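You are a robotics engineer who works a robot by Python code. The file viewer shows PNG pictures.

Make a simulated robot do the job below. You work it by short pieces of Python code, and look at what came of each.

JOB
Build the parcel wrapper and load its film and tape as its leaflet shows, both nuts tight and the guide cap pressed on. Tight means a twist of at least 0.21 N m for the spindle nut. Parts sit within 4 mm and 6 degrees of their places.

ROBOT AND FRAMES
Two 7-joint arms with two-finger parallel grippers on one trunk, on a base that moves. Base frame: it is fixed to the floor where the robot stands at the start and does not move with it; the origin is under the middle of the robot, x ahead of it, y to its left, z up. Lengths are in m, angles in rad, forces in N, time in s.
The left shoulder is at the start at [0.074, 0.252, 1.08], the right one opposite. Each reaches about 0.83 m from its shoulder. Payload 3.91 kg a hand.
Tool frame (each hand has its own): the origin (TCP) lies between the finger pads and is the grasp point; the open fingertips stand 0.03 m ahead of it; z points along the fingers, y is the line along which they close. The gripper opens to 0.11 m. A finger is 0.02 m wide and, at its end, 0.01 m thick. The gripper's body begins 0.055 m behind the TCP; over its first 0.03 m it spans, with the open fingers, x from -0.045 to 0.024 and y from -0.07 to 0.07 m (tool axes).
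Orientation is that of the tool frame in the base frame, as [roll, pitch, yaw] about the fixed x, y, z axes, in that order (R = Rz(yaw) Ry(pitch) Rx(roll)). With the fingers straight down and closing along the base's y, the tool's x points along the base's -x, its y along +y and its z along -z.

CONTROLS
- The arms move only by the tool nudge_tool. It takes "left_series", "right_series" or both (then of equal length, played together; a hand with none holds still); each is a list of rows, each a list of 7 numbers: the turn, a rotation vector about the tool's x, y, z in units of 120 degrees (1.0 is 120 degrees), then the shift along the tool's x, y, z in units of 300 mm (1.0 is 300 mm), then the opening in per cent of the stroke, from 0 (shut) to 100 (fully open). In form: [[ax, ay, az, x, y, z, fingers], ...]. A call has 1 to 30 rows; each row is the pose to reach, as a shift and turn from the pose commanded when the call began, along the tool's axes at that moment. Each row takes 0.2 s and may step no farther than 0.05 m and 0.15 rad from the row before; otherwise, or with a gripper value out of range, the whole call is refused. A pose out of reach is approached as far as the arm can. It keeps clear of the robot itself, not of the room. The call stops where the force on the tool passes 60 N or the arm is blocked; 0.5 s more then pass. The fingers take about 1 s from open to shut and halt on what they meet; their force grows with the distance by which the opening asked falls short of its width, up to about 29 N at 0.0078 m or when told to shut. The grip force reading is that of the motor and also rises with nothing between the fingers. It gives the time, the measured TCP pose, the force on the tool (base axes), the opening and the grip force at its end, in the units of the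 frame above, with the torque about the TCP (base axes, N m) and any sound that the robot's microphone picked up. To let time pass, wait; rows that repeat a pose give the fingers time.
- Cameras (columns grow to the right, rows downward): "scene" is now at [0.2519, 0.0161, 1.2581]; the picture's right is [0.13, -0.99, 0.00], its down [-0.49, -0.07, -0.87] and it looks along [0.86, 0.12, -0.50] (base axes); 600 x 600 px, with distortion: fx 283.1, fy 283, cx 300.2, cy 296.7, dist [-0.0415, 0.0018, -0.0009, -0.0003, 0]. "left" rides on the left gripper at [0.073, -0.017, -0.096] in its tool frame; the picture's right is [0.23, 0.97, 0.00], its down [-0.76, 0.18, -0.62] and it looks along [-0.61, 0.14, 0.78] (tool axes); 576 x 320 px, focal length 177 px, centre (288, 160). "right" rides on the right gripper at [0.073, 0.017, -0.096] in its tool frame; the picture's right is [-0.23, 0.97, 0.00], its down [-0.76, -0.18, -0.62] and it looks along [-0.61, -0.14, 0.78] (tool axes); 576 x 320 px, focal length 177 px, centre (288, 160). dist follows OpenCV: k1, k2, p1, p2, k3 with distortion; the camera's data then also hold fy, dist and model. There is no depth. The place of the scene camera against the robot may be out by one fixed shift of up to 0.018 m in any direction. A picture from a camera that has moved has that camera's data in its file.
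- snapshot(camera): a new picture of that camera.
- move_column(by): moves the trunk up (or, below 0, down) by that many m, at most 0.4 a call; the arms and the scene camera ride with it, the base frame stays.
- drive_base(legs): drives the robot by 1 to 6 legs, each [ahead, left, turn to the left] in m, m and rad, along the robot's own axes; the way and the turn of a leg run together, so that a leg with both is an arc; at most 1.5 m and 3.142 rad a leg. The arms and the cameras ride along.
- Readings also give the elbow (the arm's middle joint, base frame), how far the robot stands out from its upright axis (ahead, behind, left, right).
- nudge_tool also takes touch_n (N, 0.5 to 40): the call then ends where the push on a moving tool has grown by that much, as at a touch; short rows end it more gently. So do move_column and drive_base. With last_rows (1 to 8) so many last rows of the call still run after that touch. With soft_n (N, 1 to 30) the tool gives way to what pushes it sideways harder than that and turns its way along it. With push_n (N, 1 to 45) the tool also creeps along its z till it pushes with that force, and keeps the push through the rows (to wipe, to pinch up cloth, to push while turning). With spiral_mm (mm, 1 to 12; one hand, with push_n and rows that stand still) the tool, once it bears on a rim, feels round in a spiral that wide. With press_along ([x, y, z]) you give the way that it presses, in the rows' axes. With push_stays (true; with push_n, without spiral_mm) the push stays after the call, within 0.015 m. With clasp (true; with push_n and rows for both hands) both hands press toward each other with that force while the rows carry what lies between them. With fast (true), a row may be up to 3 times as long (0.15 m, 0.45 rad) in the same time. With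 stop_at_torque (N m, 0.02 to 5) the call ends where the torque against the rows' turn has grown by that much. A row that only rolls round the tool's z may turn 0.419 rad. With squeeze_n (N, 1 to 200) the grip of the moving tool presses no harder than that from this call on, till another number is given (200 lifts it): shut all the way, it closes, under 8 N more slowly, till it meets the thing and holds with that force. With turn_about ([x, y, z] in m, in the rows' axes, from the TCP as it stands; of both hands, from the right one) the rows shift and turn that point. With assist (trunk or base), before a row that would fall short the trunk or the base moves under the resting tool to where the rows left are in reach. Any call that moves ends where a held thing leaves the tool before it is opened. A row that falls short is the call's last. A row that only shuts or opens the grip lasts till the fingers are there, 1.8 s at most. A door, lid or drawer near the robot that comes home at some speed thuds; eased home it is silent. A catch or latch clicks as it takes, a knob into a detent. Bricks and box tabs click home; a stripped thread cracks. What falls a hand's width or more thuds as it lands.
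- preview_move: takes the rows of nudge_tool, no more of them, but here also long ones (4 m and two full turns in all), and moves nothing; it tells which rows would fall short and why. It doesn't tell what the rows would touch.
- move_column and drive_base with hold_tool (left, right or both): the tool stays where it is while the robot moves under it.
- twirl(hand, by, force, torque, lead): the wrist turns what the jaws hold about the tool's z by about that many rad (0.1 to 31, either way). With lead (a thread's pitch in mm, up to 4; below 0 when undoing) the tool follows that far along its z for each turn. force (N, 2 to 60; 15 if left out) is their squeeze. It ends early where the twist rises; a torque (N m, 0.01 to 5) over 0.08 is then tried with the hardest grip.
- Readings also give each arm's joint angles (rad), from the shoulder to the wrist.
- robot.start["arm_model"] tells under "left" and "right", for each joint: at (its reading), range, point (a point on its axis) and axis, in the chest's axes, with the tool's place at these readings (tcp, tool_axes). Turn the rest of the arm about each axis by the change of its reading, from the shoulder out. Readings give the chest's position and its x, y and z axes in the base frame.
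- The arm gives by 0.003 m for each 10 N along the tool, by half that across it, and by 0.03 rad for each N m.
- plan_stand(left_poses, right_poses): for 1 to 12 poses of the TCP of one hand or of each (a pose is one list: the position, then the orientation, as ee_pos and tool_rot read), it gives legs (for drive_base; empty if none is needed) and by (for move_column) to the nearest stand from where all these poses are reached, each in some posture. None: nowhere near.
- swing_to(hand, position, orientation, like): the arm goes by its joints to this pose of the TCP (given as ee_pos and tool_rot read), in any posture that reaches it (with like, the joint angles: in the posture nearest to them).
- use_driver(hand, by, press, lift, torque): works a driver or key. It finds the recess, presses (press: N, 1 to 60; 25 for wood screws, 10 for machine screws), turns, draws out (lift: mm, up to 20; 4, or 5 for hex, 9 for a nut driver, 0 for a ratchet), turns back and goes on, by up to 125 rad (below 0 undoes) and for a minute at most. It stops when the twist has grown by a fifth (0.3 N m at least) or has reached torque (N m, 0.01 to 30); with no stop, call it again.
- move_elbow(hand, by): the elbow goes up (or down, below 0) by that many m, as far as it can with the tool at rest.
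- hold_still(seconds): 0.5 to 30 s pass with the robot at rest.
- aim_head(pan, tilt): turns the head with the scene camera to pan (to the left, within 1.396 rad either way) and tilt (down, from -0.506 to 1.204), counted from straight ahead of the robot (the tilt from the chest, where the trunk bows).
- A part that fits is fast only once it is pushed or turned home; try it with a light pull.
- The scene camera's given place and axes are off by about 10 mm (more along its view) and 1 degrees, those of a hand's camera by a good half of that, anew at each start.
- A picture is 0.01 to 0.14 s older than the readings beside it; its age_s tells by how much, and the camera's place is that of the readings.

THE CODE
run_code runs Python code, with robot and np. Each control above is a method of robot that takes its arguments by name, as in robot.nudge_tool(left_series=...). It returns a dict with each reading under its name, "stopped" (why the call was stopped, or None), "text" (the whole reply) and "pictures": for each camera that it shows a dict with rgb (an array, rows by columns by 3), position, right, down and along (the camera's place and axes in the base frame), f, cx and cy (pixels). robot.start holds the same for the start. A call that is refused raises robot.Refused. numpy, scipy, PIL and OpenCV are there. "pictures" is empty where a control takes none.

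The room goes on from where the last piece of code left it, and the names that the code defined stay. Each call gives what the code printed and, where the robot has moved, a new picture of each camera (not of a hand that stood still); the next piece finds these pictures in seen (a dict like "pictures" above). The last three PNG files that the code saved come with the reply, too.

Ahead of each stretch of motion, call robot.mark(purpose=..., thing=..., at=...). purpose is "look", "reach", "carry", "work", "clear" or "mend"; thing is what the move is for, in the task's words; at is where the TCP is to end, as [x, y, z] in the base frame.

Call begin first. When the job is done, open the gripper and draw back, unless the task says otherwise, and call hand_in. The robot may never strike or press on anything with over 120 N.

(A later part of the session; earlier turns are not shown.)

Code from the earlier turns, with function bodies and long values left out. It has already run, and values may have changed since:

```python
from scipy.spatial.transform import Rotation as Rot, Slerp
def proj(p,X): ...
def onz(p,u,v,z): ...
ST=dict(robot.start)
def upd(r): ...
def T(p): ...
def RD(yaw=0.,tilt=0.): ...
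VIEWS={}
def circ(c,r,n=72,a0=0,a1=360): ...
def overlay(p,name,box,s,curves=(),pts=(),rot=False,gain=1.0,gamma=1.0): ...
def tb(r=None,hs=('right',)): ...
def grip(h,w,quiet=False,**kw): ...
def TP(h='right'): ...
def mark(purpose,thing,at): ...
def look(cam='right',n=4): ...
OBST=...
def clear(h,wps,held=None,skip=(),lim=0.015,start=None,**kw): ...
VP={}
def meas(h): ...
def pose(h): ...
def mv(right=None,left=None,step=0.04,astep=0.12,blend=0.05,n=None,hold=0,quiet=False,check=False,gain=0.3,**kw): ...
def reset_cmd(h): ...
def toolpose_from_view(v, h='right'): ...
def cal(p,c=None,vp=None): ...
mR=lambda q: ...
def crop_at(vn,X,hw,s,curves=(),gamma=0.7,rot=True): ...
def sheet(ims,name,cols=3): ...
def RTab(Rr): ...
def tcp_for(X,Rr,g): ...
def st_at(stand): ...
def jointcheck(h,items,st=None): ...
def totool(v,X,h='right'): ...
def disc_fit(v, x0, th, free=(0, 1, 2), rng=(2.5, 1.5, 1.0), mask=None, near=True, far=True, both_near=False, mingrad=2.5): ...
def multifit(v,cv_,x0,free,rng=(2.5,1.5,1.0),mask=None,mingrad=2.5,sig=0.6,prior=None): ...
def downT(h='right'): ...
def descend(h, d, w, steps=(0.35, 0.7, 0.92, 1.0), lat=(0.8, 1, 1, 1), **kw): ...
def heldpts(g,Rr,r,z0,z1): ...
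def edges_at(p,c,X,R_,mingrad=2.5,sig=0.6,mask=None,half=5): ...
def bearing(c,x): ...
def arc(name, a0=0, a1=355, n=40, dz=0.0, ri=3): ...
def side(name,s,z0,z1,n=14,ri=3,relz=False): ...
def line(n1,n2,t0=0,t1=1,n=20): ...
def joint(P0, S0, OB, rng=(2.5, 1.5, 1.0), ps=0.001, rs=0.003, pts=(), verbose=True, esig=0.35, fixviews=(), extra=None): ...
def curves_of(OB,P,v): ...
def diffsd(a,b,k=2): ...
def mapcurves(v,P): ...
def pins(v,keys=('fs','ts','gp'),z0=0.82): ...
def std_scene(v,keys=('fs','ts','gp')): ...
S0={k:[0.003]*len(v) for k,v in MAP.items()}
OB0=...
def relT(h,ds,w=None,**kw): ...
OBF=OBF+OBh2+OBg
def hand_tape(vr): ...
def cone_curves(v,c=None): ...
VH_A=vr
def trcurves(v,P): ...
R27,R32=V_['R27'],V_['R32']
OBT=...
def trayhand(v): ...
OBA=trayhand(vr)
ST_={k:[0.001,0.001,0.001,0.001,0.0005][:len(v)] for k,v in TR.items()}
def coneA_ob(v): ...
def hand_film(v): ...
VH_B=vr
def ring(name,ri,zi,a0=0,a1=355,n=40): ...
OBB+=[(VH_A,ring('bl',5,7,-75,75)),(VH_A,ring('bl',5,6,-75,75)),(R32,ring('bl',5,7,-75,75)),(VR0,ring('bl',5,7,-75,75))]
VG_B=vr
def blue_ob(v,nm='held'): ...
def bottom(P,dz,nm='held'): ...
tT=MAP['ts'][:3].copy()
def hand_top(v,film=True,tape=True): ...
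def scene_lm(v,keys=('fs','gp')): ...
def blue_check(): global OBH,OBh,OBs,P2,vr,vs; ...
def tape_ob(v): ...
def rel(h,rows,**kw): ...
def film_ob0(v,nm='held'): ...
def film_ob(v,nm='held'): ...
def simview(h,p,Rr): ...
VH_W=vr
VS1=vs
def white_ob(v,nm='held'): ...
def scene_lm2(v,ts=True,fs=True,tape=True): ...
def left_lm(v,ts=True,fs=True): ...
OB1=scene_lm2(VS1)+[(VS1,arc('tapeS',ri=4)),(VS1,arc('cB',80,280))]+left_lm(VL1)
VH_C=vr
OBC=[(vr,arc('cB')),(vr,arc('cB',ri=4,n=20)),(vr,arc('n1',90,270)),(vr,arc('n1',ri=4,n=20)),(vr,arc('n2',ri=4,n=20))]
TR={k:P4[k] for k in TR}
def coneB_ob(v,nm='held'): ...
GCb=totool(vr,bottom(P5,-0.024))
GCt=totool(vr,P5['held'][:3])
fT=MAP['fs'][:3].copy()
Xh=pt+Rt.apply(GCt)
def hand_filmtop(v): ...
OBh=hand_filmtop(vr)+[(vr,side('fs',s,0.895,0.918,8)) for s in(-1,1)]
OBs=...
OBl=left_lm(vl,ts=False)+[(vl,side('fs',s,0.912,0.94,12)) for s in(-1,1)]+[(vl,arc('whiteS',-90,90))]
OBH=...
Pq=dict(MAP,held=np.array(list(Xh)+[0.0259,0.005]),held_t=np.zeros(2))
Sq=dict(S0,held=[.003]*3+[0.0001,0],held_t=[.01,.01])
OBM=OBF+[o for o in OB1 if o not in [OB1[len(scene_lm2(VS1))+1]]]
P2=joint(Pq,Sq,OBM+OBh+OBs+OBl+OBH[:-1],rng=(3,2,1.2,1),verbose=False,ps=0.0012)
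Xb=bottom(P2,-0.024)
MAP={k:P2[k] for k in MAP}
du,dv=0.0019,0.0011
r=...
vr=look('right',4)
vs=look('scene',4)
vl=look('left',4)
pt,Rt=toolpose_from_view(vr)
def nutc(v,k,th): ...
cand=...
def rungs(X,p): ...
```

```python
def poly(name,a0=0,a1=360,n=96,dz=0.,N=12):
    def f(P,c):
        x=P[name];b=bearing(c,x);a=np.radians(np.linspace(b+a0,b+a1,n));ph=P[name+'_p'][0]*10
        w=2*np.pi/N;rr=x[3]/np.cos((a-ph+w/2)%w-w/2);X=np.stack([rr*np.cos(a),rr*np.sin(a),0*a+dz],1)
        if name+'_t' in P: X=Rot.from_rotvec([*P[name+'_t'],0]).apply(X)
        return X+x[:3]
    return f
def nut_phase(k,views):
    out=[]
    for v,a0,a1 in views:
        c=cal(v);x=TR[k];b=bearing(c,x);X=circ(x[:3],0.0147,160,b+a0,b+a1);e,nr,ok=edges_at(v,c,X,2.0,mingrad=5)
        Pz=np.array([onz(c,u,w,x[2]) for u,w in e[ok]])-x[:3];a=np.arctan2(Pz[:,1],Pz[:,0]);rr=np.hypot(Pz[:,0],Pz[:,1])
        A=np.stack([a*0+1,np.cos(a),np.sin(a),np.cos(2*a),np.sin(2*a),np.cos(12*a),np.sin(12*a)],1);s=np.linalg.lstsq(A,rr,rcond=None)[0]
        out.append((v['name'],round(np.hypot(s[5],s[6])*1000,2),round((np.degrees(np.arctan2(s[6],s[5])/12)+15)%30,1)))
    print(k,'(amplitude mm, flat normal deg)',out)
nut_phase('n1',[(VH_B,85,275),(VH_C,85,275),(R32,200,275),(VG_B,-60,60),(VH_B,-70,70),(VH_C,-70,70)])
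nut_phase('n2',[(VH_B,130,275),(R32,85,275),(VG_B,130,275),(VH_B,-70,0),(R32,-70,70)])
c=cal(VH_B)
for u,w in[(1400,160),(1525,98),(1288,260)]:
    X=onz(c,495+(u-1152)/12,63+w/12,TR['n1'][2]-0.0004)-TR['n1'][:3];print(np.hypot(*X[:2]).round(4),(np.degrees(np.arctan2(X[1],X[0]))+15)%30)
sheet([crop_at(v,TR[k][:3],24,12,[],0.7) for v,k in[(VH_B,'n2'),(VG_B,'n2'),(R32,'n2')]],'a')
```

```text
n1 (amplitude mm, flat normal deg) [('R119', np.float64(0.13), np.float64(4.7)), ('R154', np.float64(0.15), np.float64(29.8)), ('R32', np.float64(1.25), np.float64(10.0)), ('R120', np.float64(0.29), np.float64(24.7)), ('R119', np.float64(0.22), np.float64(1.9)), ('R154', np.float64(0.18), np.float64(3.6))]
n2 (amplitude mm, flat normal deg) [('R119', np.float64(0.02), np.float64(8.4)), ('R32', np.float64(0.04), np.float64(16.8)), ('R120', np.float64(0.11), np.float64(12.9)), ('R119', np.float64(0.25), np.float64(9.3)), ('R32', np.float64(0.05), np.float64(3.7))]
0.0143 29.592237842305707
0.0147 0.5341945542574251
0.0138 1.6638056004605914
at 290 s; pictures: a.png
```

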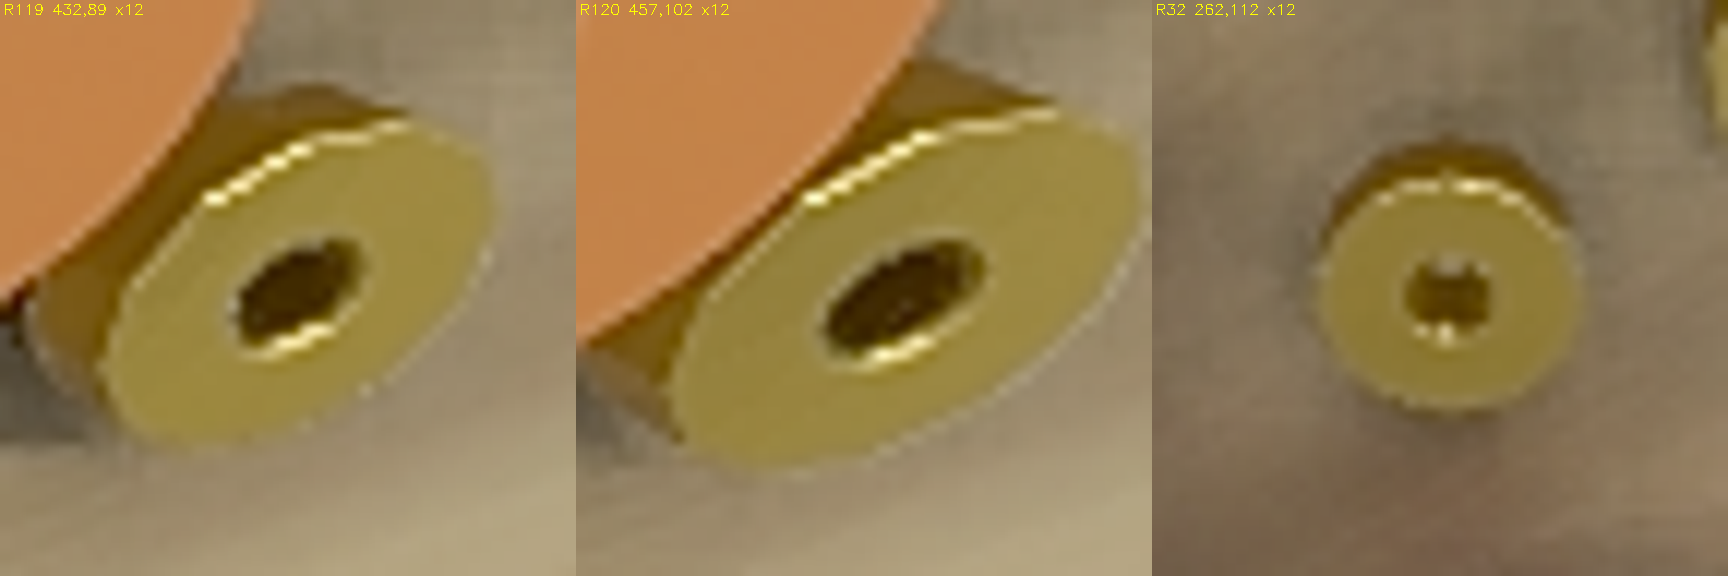

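```python
OBST['coneB']=(fT[0],fT[1],0.026,0.81,0.929);OBST['n1']=(0.64,-0.0802,0.015,0.8,0.8205);OBST['n2']=(0.6379,-0.1308,0.015,0.8,0.8205);OBST['pegB']=(0.583,-0.167,0.012,0.8,0.826)
mark('clear','upper orange cone',TP()+[0,0,0.045])
r=grip('right',0.066,quiet=True)
vs=look('scene',6);vl=look('left',6);vr=look('right',6);VCB=(vs,vl,vr)
sheet([crop_at(vs,fT,45,7,[],0.6),crop_at(vl,fT,45,7,[],0.6),crop_at(vr,fT-[0,0,.012],63,5,[],0.6)],'b',3)
RN=RD(0.01,0);GN0=np.array([0,0,0.0225]);XN=TR['n1'][:3].copy();ph=tcp_for(XN+[0,0,0.024],RN,GN0);p0=TP()
wps=[(p0+[0,0,0.055],None,None),((0.633,0.12,0.985),RD(0.15,0),0.05),(ph+[0,0.012,0.05],RN,0.042),(ph,RN,None)]
clear('right',wps,lim=0.02,blend=0.03)
mark('reach','spindle nut',tcp_for(XN,RN,GN0))
r=mv(right=wps,check=True,step=0.04,blend=0.03)
vr=look('right',8);VH_N1=vr
def nut_ob(v,nm,held=False): return [(v,poly(nm,110,250,48)),(v,poly(nm,-70,70,48,dz=-0.0095)),(v,arc(nm,ri=4,n=20))]+([] if held else [(v,poly(nm,70,110,12)),(v,poly(nm,250,290,12))])
Pn=dict(MAP,**TR);Pn['n1_p']=np.array([0.001]);Pn['n2_p']=np.array([np.radians(9.5)/10])
Sq=dict(S0,**ST_,n1_p=[0.01],n2_p=[0.01]);Sq['bl']=[.001]*3+[0]*5
OBT2=[o for o in OBT]
OBN=[(vr,arc('n1',ri=4,n=20)),(vr,arc('n1',90,270)),(vr,arc('n2',ri=4,n=20))]
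P4=joint(dict(MAP,**TR),dict(S0,**dict(ST_,bl=[.001]*3+[0]*5)),OB0+OBT+OBA+OBB+OBC[:4]+OBN,rng=(3,2,1.2,1),ps=0.0012,verbose=False)
print(P4['n1'],P4['n2'],VP[vr['name']]*1000)
Xt=totool(vr,P4['n1'][:3]);d=Xt-GN0;print(Xt,T(pose('right')[1].apply(d)))
overlay(vr,'a',(200,70,360,180),8,curves_of(OBN,P4,vr)+[arc('n1',-80,80,dz=-0.01)(P4,cal(vr))],gamma=0.8)
```

```text
clearance {'n1': (0.0179, 'tip1', array([ 0.64 , -0.08 ,  0.867])), 'n2': (0.0176, 'tip-1', array([ 0.64 , -0.08 ,  0.867])), 'filmR': (0.0081, 'tip1', array([0.627, 0.33 , 0.96 ])), 'coneB': (0.0067, 'tip1', array([0.627, 0.33 , 0.96 ]))}
t=294.3 stop=None
 right T[ 0.6376 -0.0808  0.8686] rv[-0.002 -0.001  0.007] F[-1.1  0.3 -1. ] M[-0.    0.07 -0.03] w 0.0421 ff 0.0 elbow[ 0.36 -0.21  1.07] q7 -2.621
[ 0.6402 -0.0802  0.8211  0.0146  0.0045] [ 0.638  -0.1308  0.8207  0.0145  0.0045] [-0.2215 -0.3739 -0.9196 -0.124   0.8687 -0.0889]
[-0.0038  0.0009  0.0475] [ 0.0038  0.0009 -0.025 ]
at 294 s; pictures: scene, right, b.png, a.png
```

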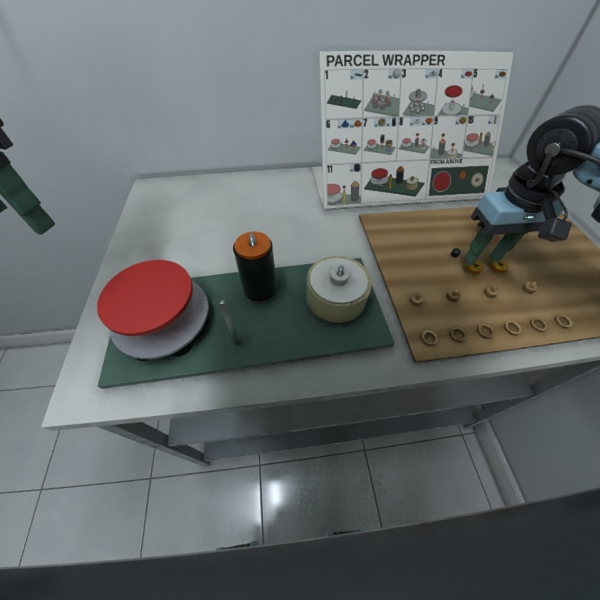

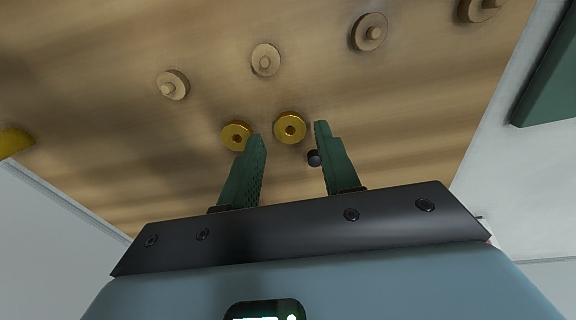

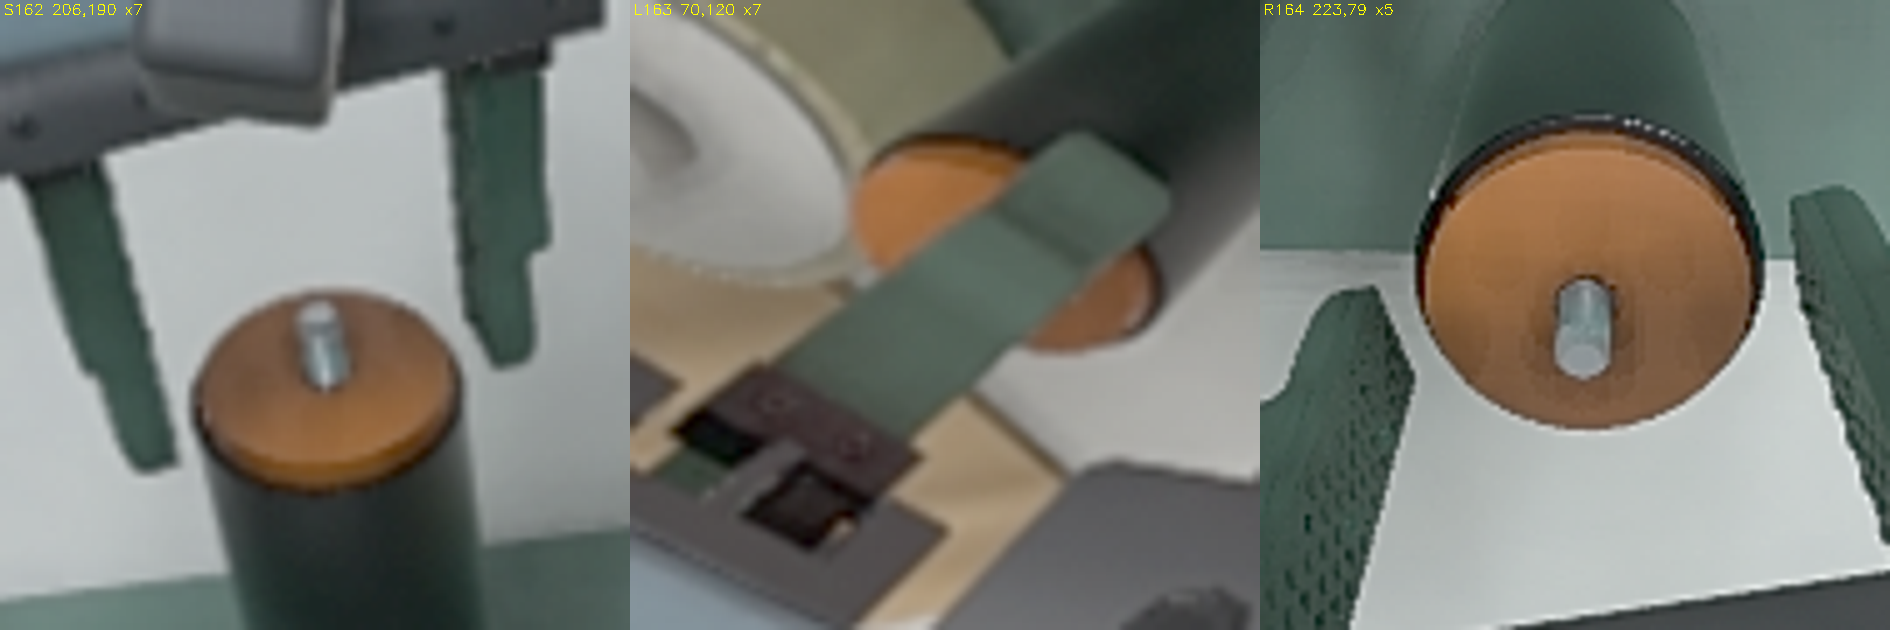

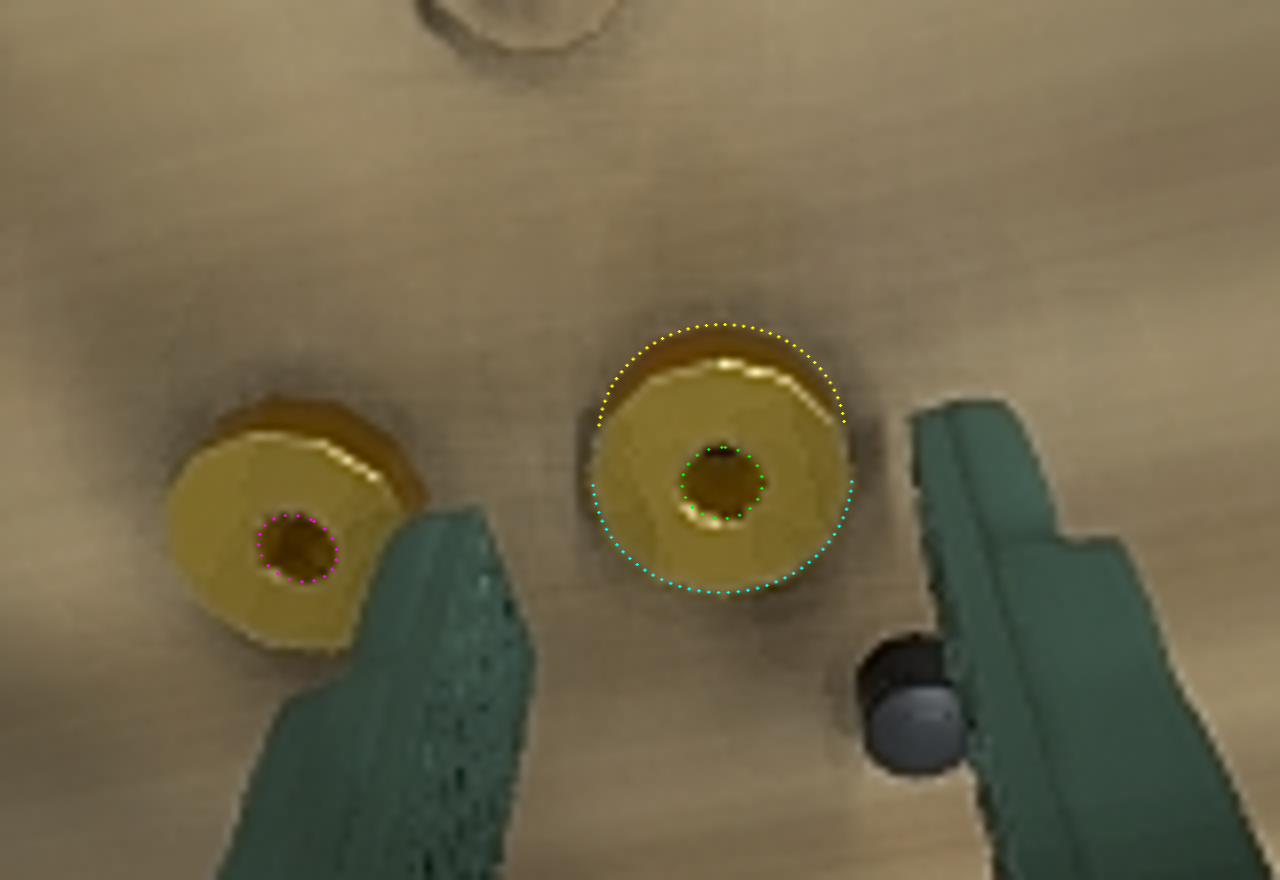

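```python
TR={k:P4[k] for k in TR}
r=descend('right',d,0.042,touch_n=6)
assert not r['stopped']
def nut_tool(v,X0,ph,held=False,tilt=0.0,verbose=False):
    Pq=dict(held=list(X0)+[0.0145,0.0045],held_p=[ph/10],held_t=[0,0]);Sq=dict(held=[.002]*3+[0,0],held_p=[0.005],held_t=[tilt,tilt])
    ob=nut_ob(v,'held',held);P=joint(Pq,Sq,ob,rng=(2.5,1.5,1),fixviews=(v['name'],),verbose=verbose);return P,ob
vr=look('right',8)
OBN=[(vr,arc('n1',ri=4,n=20)),(vr,arc('n1',90,270))]
def nut_lm(vr,k):
    # landmarks: the three empty stands and the nut itself
    return [(vr,arc(k,ri=4,n=20)),(vr,arc(k,90,270))]
P5,ob=nut_tool(vr,TR['n1'][:3],0.01)
print(totool(vr,P5['held'][:3]),P5['held'],P5['held_p']*10)
overlay(vr,'a',(230,90,340,180),10,curves_of(ob,P5,vr),gamma=0.8)
```

```text
t=295.9 stop=None
 right T[ 0.6423 -0.0799  0.8442] rv[-0.003 -0.002  0.008] F[-0.1 -0.4  0. ] M[-0.03 -0.   -0.02] w 0.0421 ff 0.1 elbow[ 0.36 -0.21  1.06] q7 -2.635
[0.0027 0.0004 0.024 ] [ 0.639  -0.0797  0.8217  0.0145  0.0045] [0.0322]
at 296 s; pictures: scene, right, a.png
```

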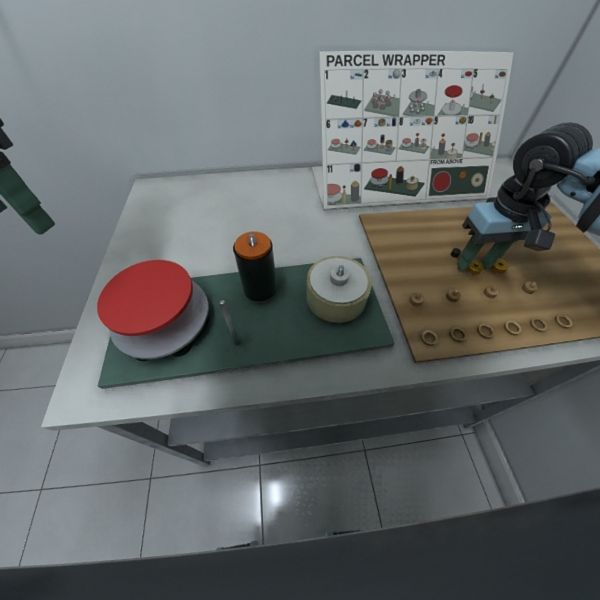

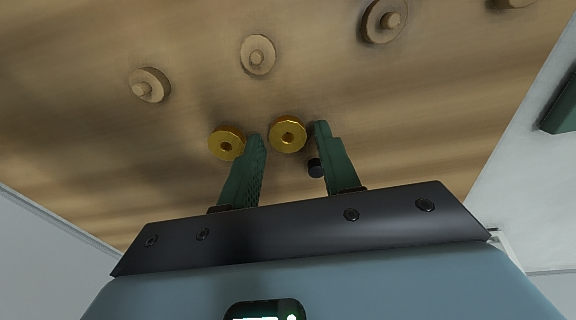

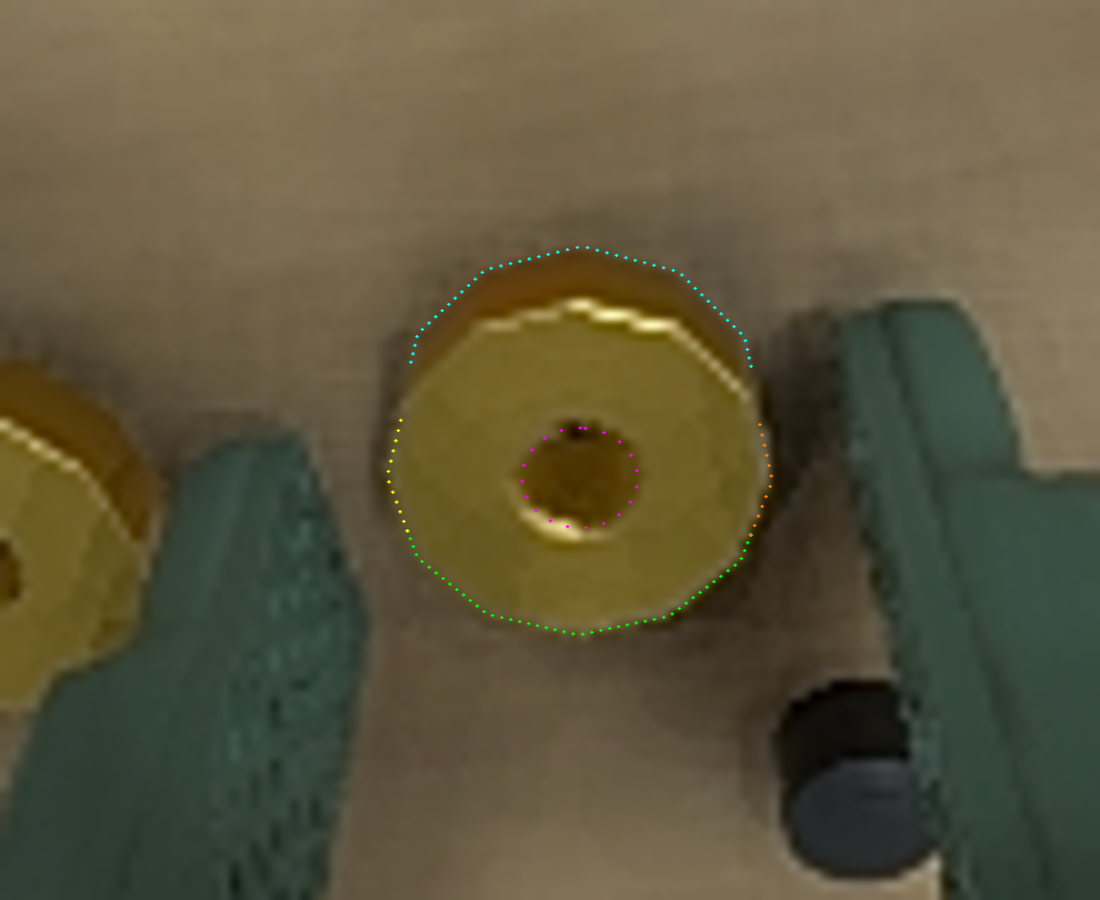

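```python
r=rel('right',[(0.0028,0.0004,0.0009,0.042)])
r=grip('right',0,squeeze_n=22);assert 0.026<ST['right_width']<0.031
vr=look('right',10);pt,Rt=toolpose_from_view(vr)
P5,ob=nut_tool(vr,pt+Rt.apply(GN0),0.01,held=True)
GNt=totool(vr,P5['held'][:3]);print(GNt,P5['held'],P5['held_p']*10)
overlay(vr,'a',(230,90,340,180),10,curves_of(ob,P5,vr),gamma=0.8)
```

```text
t=296.4 stop=None
 right T[ 0.6392 -0.0795  0.8437] rv[-0.003 -0.003  0.008] F[0.3 0.1 0. ] M[-0.03 -0.02 -0.03] w 0.0421 ff 0.0 elbow[ 0.36 -0.21  1.06] q7 -2.625
t=297.5 stop=None
 right T[ 0.6392 -0.0795  0.8437] rv[-0.003 -0.003  0.008] F[ 0.2 -0.5 -0.4] M[0.03 0.   0.02] w 0.0284 ff 20.1 elbow[ 0.36 -0.21  1.06] q7 -2.625
 * left_mean force: [0.14, 0.21, 0.12]
 * right_mean force: [0.13, 0.05, 0.24]
[-0.0009  0.0004  0.0228] [ 0.6404 -0.0782  0.8217  0.0145  0.0045] [0.0234]
at 298 s; pictures: scene, right, a.png
```

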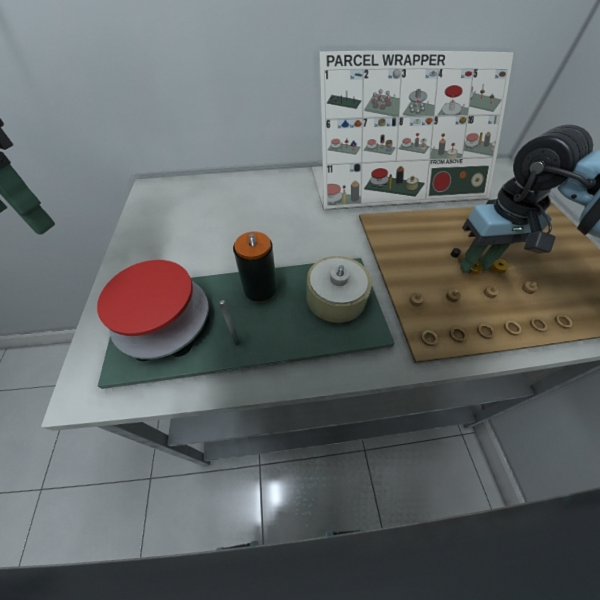

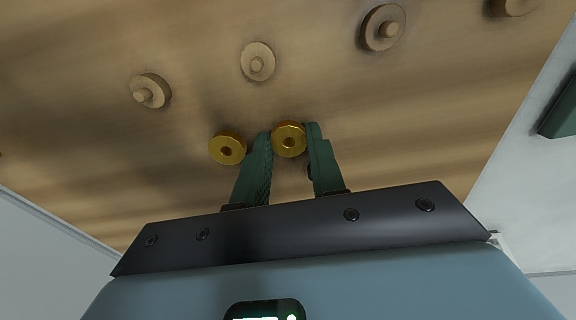

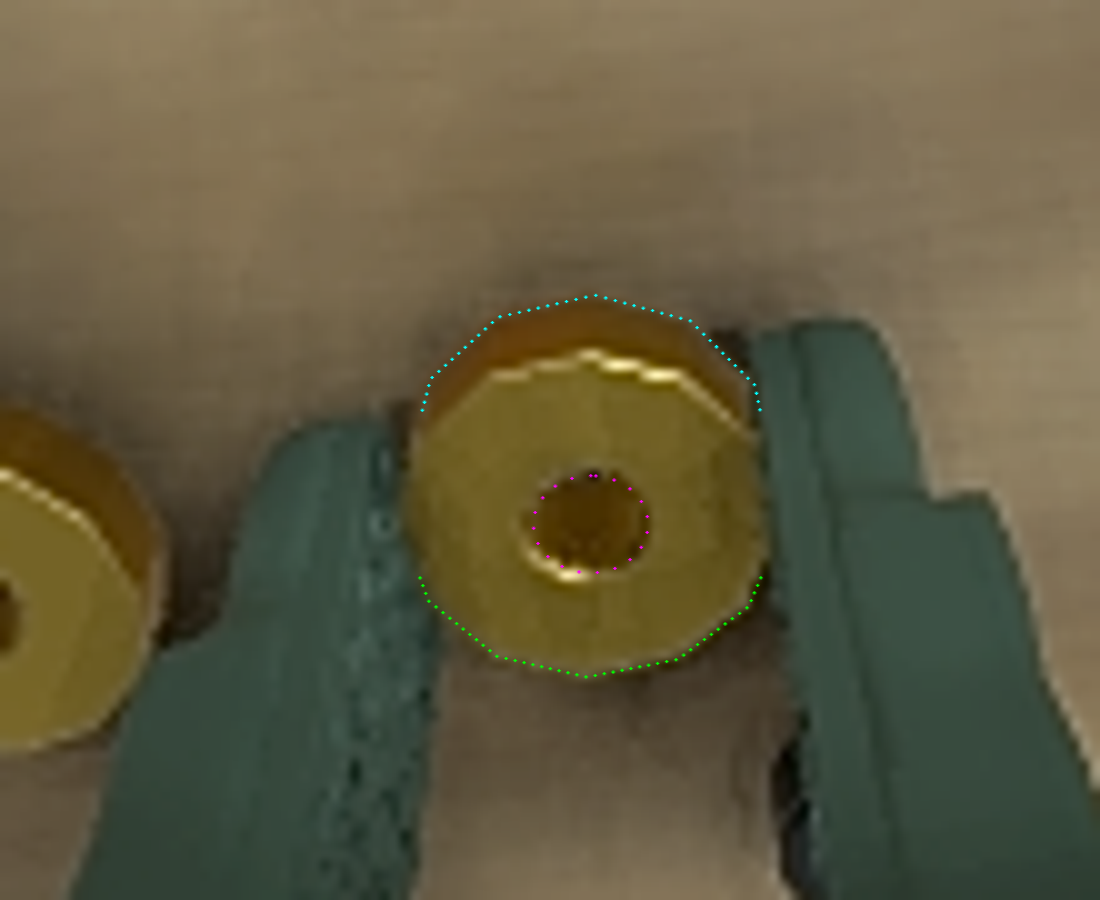

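```python
OBST.pop('n1');GNb=GNt+[0,0,0.0095];RN2=RD(0.6,0);p0=TP()
wps=[(p0+[0,0,0.06],None,None),(tcp_for([0.635,0.09,0.95],RD(0.25,0),GNb),RD(0.25,0),None),(tcp_for([fT[0],fT[1]-0.02,0.975],RN2,GNb),RN2,None),(tcp_for([fT[0],fT[1],0.952],RN2,GNb),RN2,None)]
clear('right',wps,held=heldpts(GNb,RN,0.015,0,0.01),lim=0.02,blend=0.035)
mark('carry','spindle nut',tcp_for([fT[0],fT[1],0.942],RN2,GNb))
r=mv(right=wps,check=True,step=0.035,blend=0.035,hold=1)
vr=look('right',10);vs=look('scene',8);vl=look('left',8)
pt,Rt=toolpose_from_view(vr);Xh=pt+Rt.apply(GNt)
MAP['coneS']=np.array([0.6272,0.3308,0.9286,0.0259]);S0['coneS']=[.001,.001,.001,0.0001]
def hand_filmtop(v): return [(v,arc('red',-150,110)),(v,line('BL','BR',0.3,0.42)),(v,line('BL','BR',0.67,0.98)),(v,arc('whiteS',-170,60)),(v,arc('coneS',-70,70))]
vs0,vl0,vr0=VCB
OBC0=[(vs0,arc('coneS',100,260)),(vs0,arc('coneS',-60,60,dz=-0.006)),(vr0,arc('coneS',100,260)),(vr0,arc('coneS',-60,60)),(vr0,arc('whiteS')),(vr0,arc('red',-150,100)),(vr0,line('BL','BR',0.3,0.42)),(vr0,line('BL','BR',0.67,0.98))]+[(v,side('fs',s,0.93,0.941,8)) for s in(-1,1) for v in(vr0,vs0)]+scene_lm2(vs0,ts=False,fs=False,tape=False)+[(vs0,arc('whiteS'))]
OBh=hand_filmtop(vr)
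OBs=scene_lm2(vs,ts=False,fs=False,tape=False)+[(vs,arc('whiteS')),(vs,arc('coneS',-60,60,dz=-0.006))]+[(vs,side('fs',s,0.93,0.938,8)) for s in(-1,1)]
OBH=nut_ob(vr,'held',True)+[(vs,poly('held',130,230,24)),(vs,poly('held',-60,20,24,dz=-0.0095)),(vs,arc('held',ri=4,n=20))]
Pq=dict(MAP,held=np.array(list(Xh)+[0.0145,0.0045]),held_p=np.array([0.061]),held_t=np.zeros(2));Sq=dict(S0,held=[.002]*3+[0.0001,0],held_p=[0.003],held_t=[.01,.01])
P2=joint(Pq,Sq,OBM+OBC0+OBh+OBs+OBH,rng=(3,2,1.2,1),verbose=False,ps=0.0012);Xb=bottom(P2,-0.0095)
print(VP[vr['name']]*1000,'spindle-held',(P2['fs'][:3]-Xb).round(4),diffsd('fs','held'),totool(vr,Xb),GNb,P2['held_t'],P2['coneS'],P2['fs'],'meas',T(meas('right')[0]))
overlay(vr,'a',(100,0,560,190),3,curves_of(OBh+OBH,P2,vr),gamma=0.7)
sheet([crop_at(vs,fT,35,9,curves_of(OBs+OBH,P2,vs),0.6),crop_at(vl,fT,35,9,[],0.6),crop_at(vr,fT,45,7,[side('fs',s,0.929,0.943)(P2,cal(vr)) for s in(-1,1)],0.6)],'b',3)
```

```text
clearance {'filmsp': (0.009, 'held', array([0.626, 0.329, 0.984])), 'n2': (0.012, 'tip-1', array([ 0.639, -0.08 ,  0.851])), 'table': (0.0155, 'held', array([ 0.639, -0.08 ,  0.851]))}
t=301.0 stop=None
 right T[0.6264 0.3298 0.9846] rv[ 0.    -0.     0.599] F[-0.5  1.  -0.4] M[-0.05  0.01 -0.01] w 0.0284 ff 19.8 elbow[0.5  0.05 1.12] q7 -2.496
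[-0.5517 -0.5633  1.0319 -0.6512  0.1613  2.0404] spindle-held [-0.0006 -0.0016 -0.01  ] [0.44 0.19] [-0.0007  0.0002  0.0324] [-0.0009  0.0004  0.0323] [-0.0041  0.0032] [0.6271 0.3309 0.9284 0.0259] [0.6269 0.3304 0.943  0.0039] meas [0.6267 0.3314 0.9858]
at 301 s; pictures: scene, right, a.png, b.png
```

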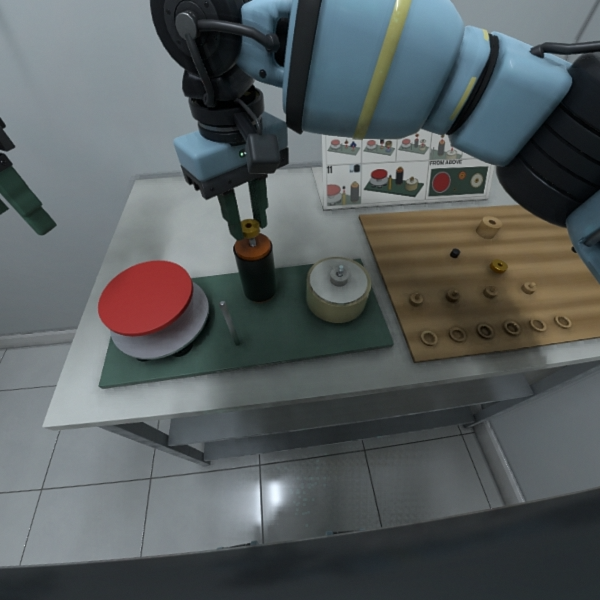

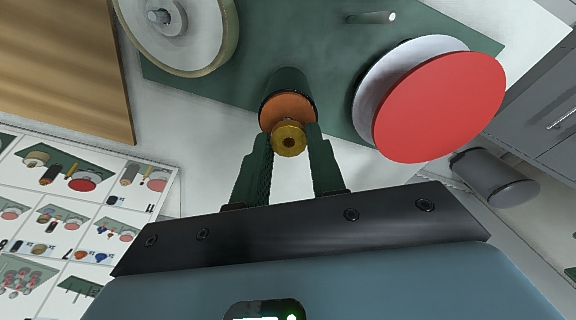

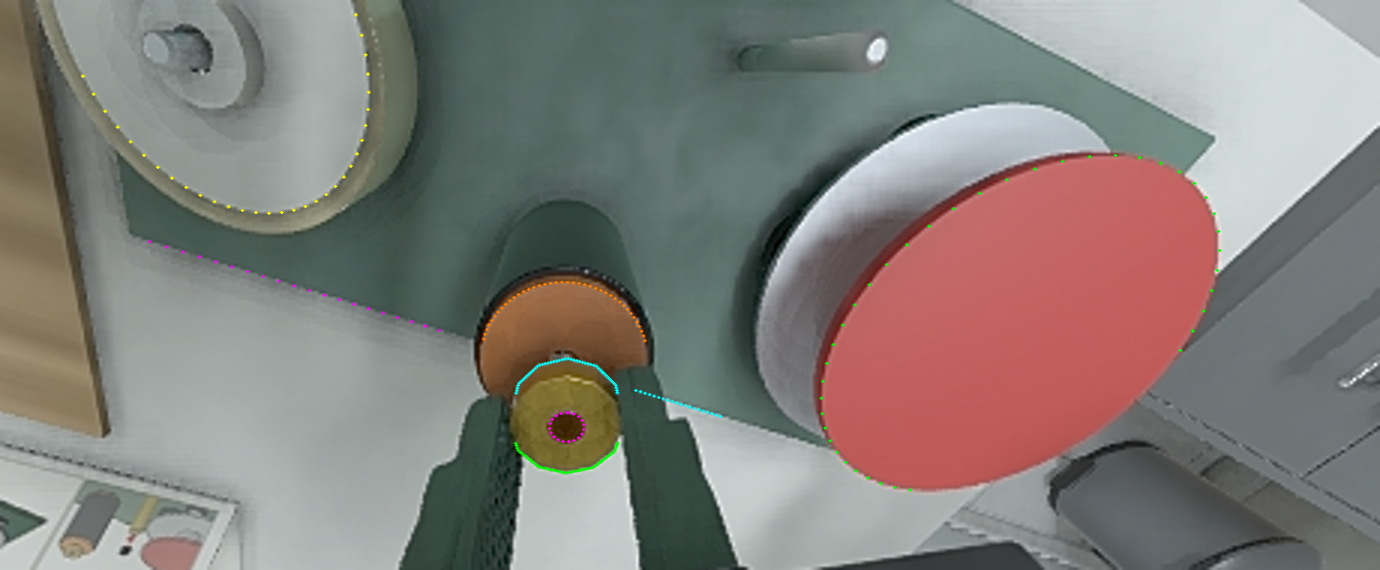

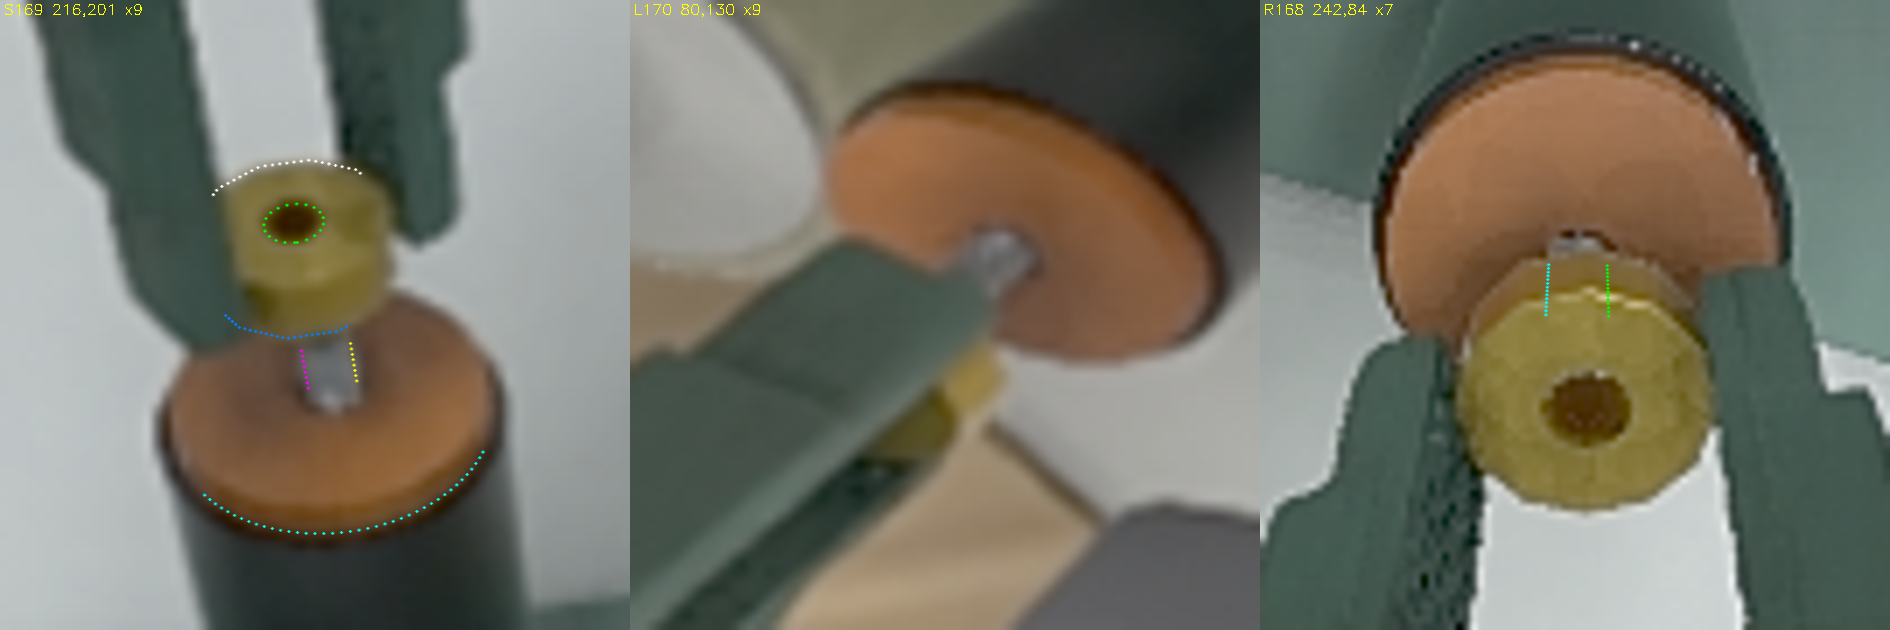

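```python
MAP={k:P2[k] for k in MAP}
r=relT('right',[(-0.0003,-0.0008,-0.003),(-0.0003,-0.001,-0.006)],touch_n=4)
def nutcheck(sp='fs',ph=0.61,show=True):
    global vr,vs,P2,OBh,OBs,OBH
    vr=look('right',10);vs=look('scene',8)
    pt,Rt=toolpose_from_view(vr);Xh=pt+Rt.apply(GNt)
    OBh=hand_filmtop(vr)+[(vr,side('gp',s,0.84,0.915)) for s in(-1,1)]
    OBs=scene_lm2(vs,ts=False,fs=False,tape=False)+[(vs,arc('whiteS')),(vs,arc('coneS',-60,60,dz=-0.006))]+[(vs,side('fs',s,0.929,0.933,6)) for s in(-1,1)]
    OBH=nut_ob(vr,'held',True)+[(vs,poly('held',130,220,24)),(vs,poly('held',-20,70,24,dz=-0.0095)),(vs,arc('held',ri=4,n=20))]
    Pq=dict(MAP,held=np.array(list(Xh)+[0.0145,0.0045]),held_p=np.array([ph/10]),held_t=np.zeros(2));Sq=dict(S0,held=[.002]*3+[0.0001,0],held_p=[0.003],held_t=[.01,.01])
    P2=joint(Pq,Sq,OBM+OBC0+OBh+OBs+OBH,rng=(3,2,1.2,1),verbose=False,ps=0.0012);Xb=bottom(P2,-0.0095)
    print(VP[vr['name']]*1000,'spindle-held',(P2[sp][:3]-Xb).round(4),diffsd(sp,'held'),totool(vr,Xb),GNb,P2['held_t'],'meas',T(meas('right')[0]))
    sheet([crop_at(vs,P2[sp][:3],35,9,curves_of(OBs+OBH,P2,vs),0.6),crop_at(vr,P2[sp][:3],45,7,curves_of(OBh+OBH,P2,vr),0.6)],'b',2)
nutcheck()
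```

```text
t=301.8 stop=None
 right T[0.6263 0.329  0.9789] rv[ 0.    -0.     0.599] F[-1.  -0.2 -0.3] M[ 0.    0.04 -0.04] w 0.0284 ff 19.9 elbow[0.5  0.05 1.12] q7 -2.494
[-0.1908 -0.2584  0.075   0.5593  0.1815 -0.0597] spindle-held [-0.0006  0.0001 -0.0041] [0.38 0.18] [-0.0007  0.0002  0.0325] [-0.0009  0.0004  0.0323] [-0.003   0.0039] meas [0.6267 0.3299 0.98  ]
at 302 s; pictures: scene, right, b.png
```

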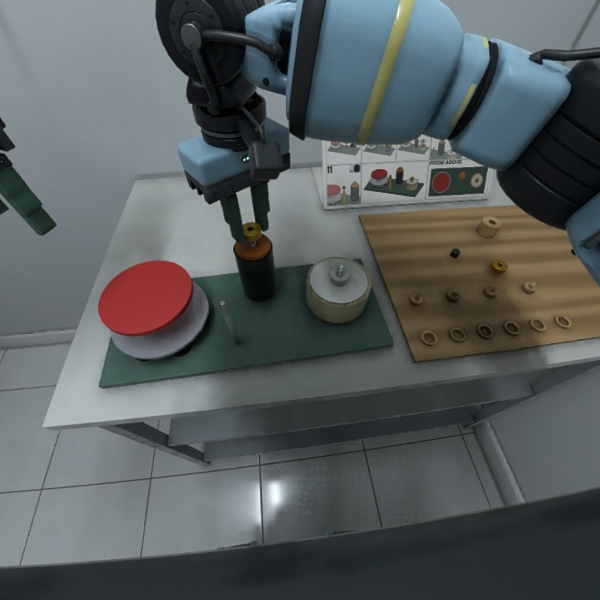

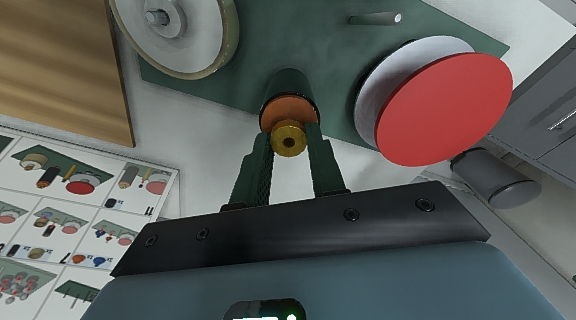

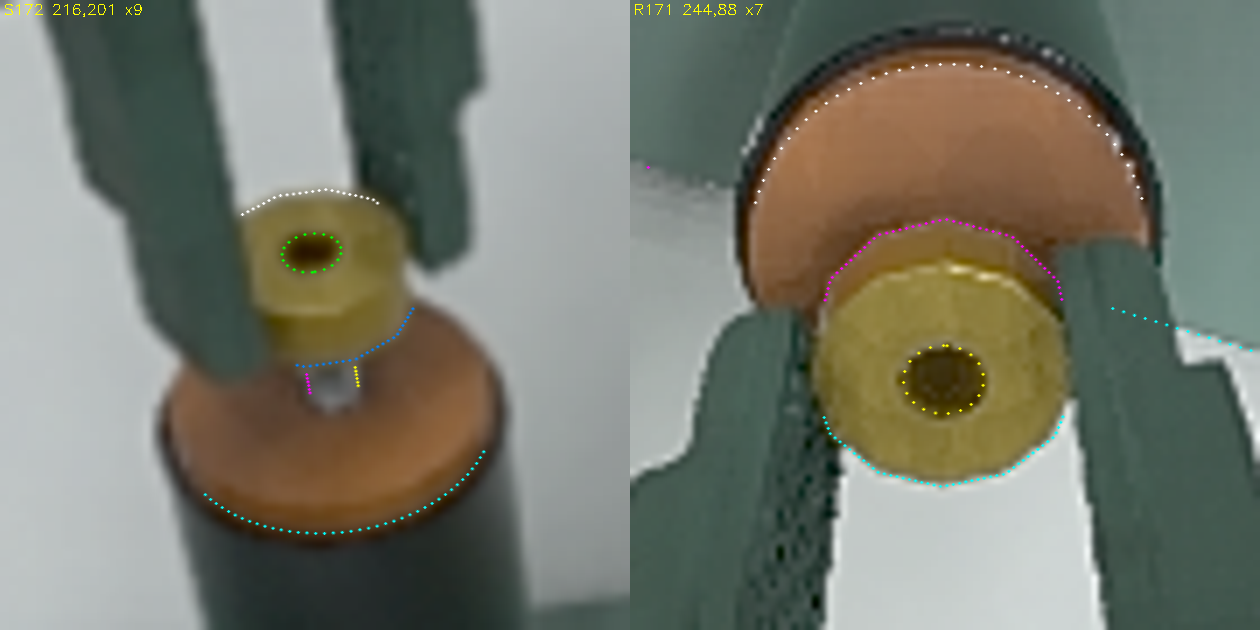

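```python
du,dv=-0.0004,0.0003
r=relT('right',[(du,dv,-z) for z in(0.002,0.0035,0.0047,0.0059,0.0071,0.0083,0.0095,0.011)],touch_n=3)
print(r['text'][:600])
nutcheck()
```

```text
t=303.8 stop=stopped in row 8 (right hand): the force on the tool changed by as much as was asked; the commanded pose now lies on the row's line, as far along as the tool got
 right T[0.6256 0.3307 0.9717] rv[-0.    -0.001  0.598] F[-0.4  1.9  0.9] M[0.03 0.   0.03] w 0.0277 ff 18.9 elbow[0.5  0.05 1.11] q7 -2.491
time_s: 303.8
left_ee_pos: [0.4291, 0.7325, 1.0406]
left_tool_rot: [-3.141, -0.004, 2.915]
left_ft_force: [-0.4, 1.2, -0.4]
left_moment: [-0.06, 0.0, -0.02]
left_width: 0.0765
left_finger_force: 0.1
left_joint angles: [2.34, 0.869, -1.466, 1.735, -1.367, 1.827, -2.733]
left_elbow: [0.1729, 0.8832, 1.1479]
right_ee_pos: [0.5134, 0.487, 0.9717]
right_tool_rot: [-3.141, 0.001, -2.271]
right_ft_force: [-0.9, 1.7, 0.9]
right_moment: [0.03, 0.01, 0.03]
right_width: 0.0277
right_finger_force: 18.9
right_joint angles: [2.168, 0.131, -1.44, 1.381, -1.534, 1.717, -2.491]
right_elbow: [0.4708, 0.1849, 1.
[ 0.6114 -2.0869 -0.2833 -1.3159  0.0257  1.6685] spindle-held [0.0004 0.0002 0.004 ] [0.38 0.19] [-0.0003  0.0003  0.0324] [-0.0009  0.0004  0.0323] [-0.0021 -0.0023] meas [0.6256 0.3307 0.9717]
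at 304 s; pictures: scene, right, b.png
```

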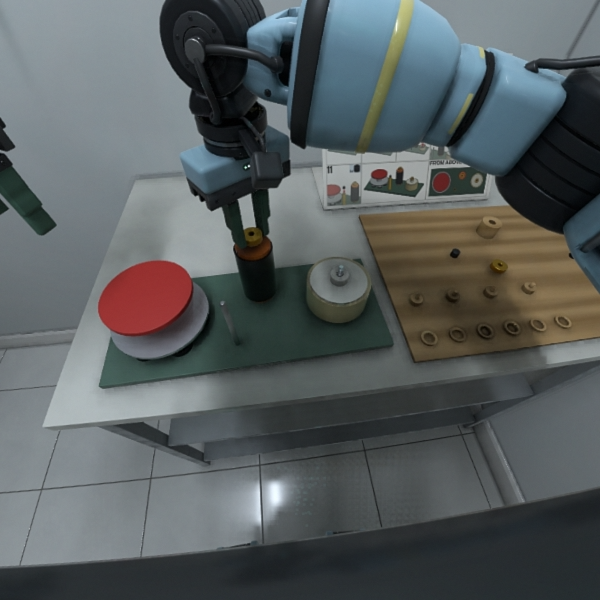

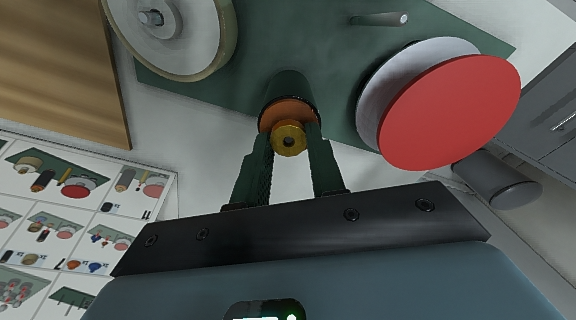

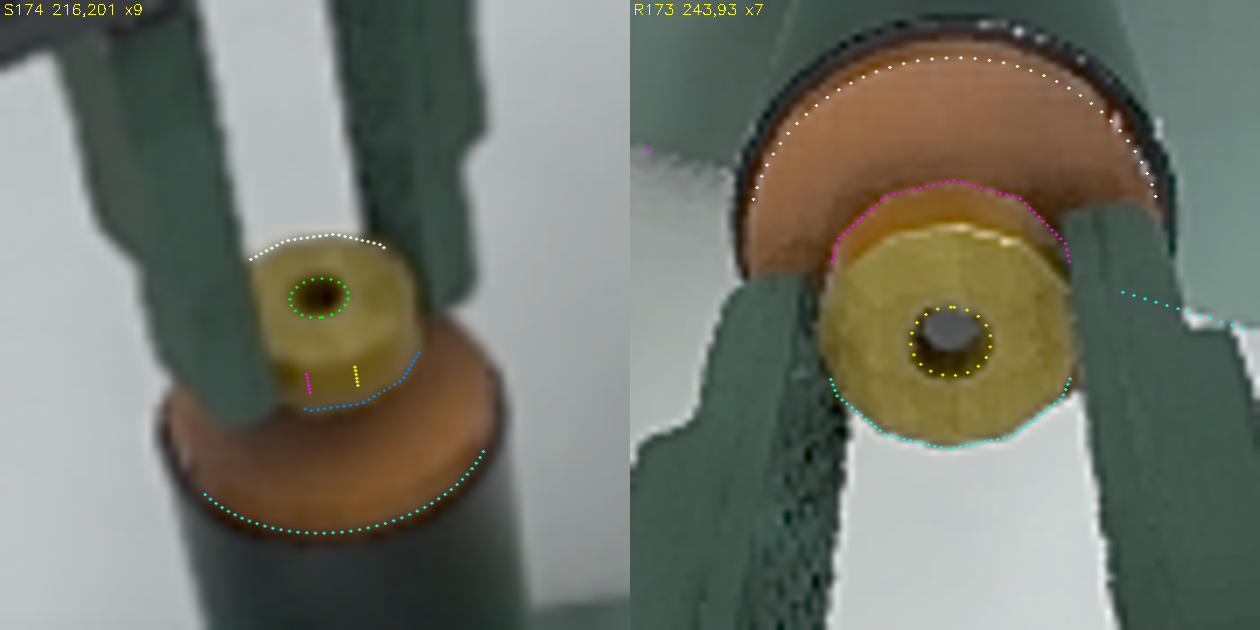

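```python
rows=[[0,0,0.39*k/np.radians(120),0,0,0,0] for k in range(1,14)]
t=robot.preview_move(right_series=rows)['text'];print(t);assert 'every row is in reach' in t
mark('work','spindle nut',TP()+[0,0,-0.0105])
z0=meas('right')[0][2]
r=upd(robot.nudge_tool(right_series=rows,push_n=4,stop_at_torque=0.2));reset_cmd('right');tb(r)
print('dz',meas('right')[0][2]-z0,[ (k,v) for k,v in r.items() if 'allow' in k])
vr=look('right',6);vs=look('scene',6);vl=look('left',6)
sheet([crop_at(vs,fT,35,9,[],0.6),crop_at(vl,fT,35,9,[],0.6),crop_at(vr,fT,45,7,[],0.6)],'b',3)
```

```text
every row is in reach
t=307.7 stop=None
 right T[0.6263 0.3295 0.9702] rv[0.003 0.004 1.813] F[-3.  -0.2  1.9] M[-0.   -0.01  0.04] w 0.0273 ff 17.0 elbow[0.5  0.05 1.12] q7 2.576
dz -0.0015000000000000568 [("right joints allow a turn about the tool's z of", [0.349, -5.585])]
at 308 s; pictures: scene, right, b.png
```

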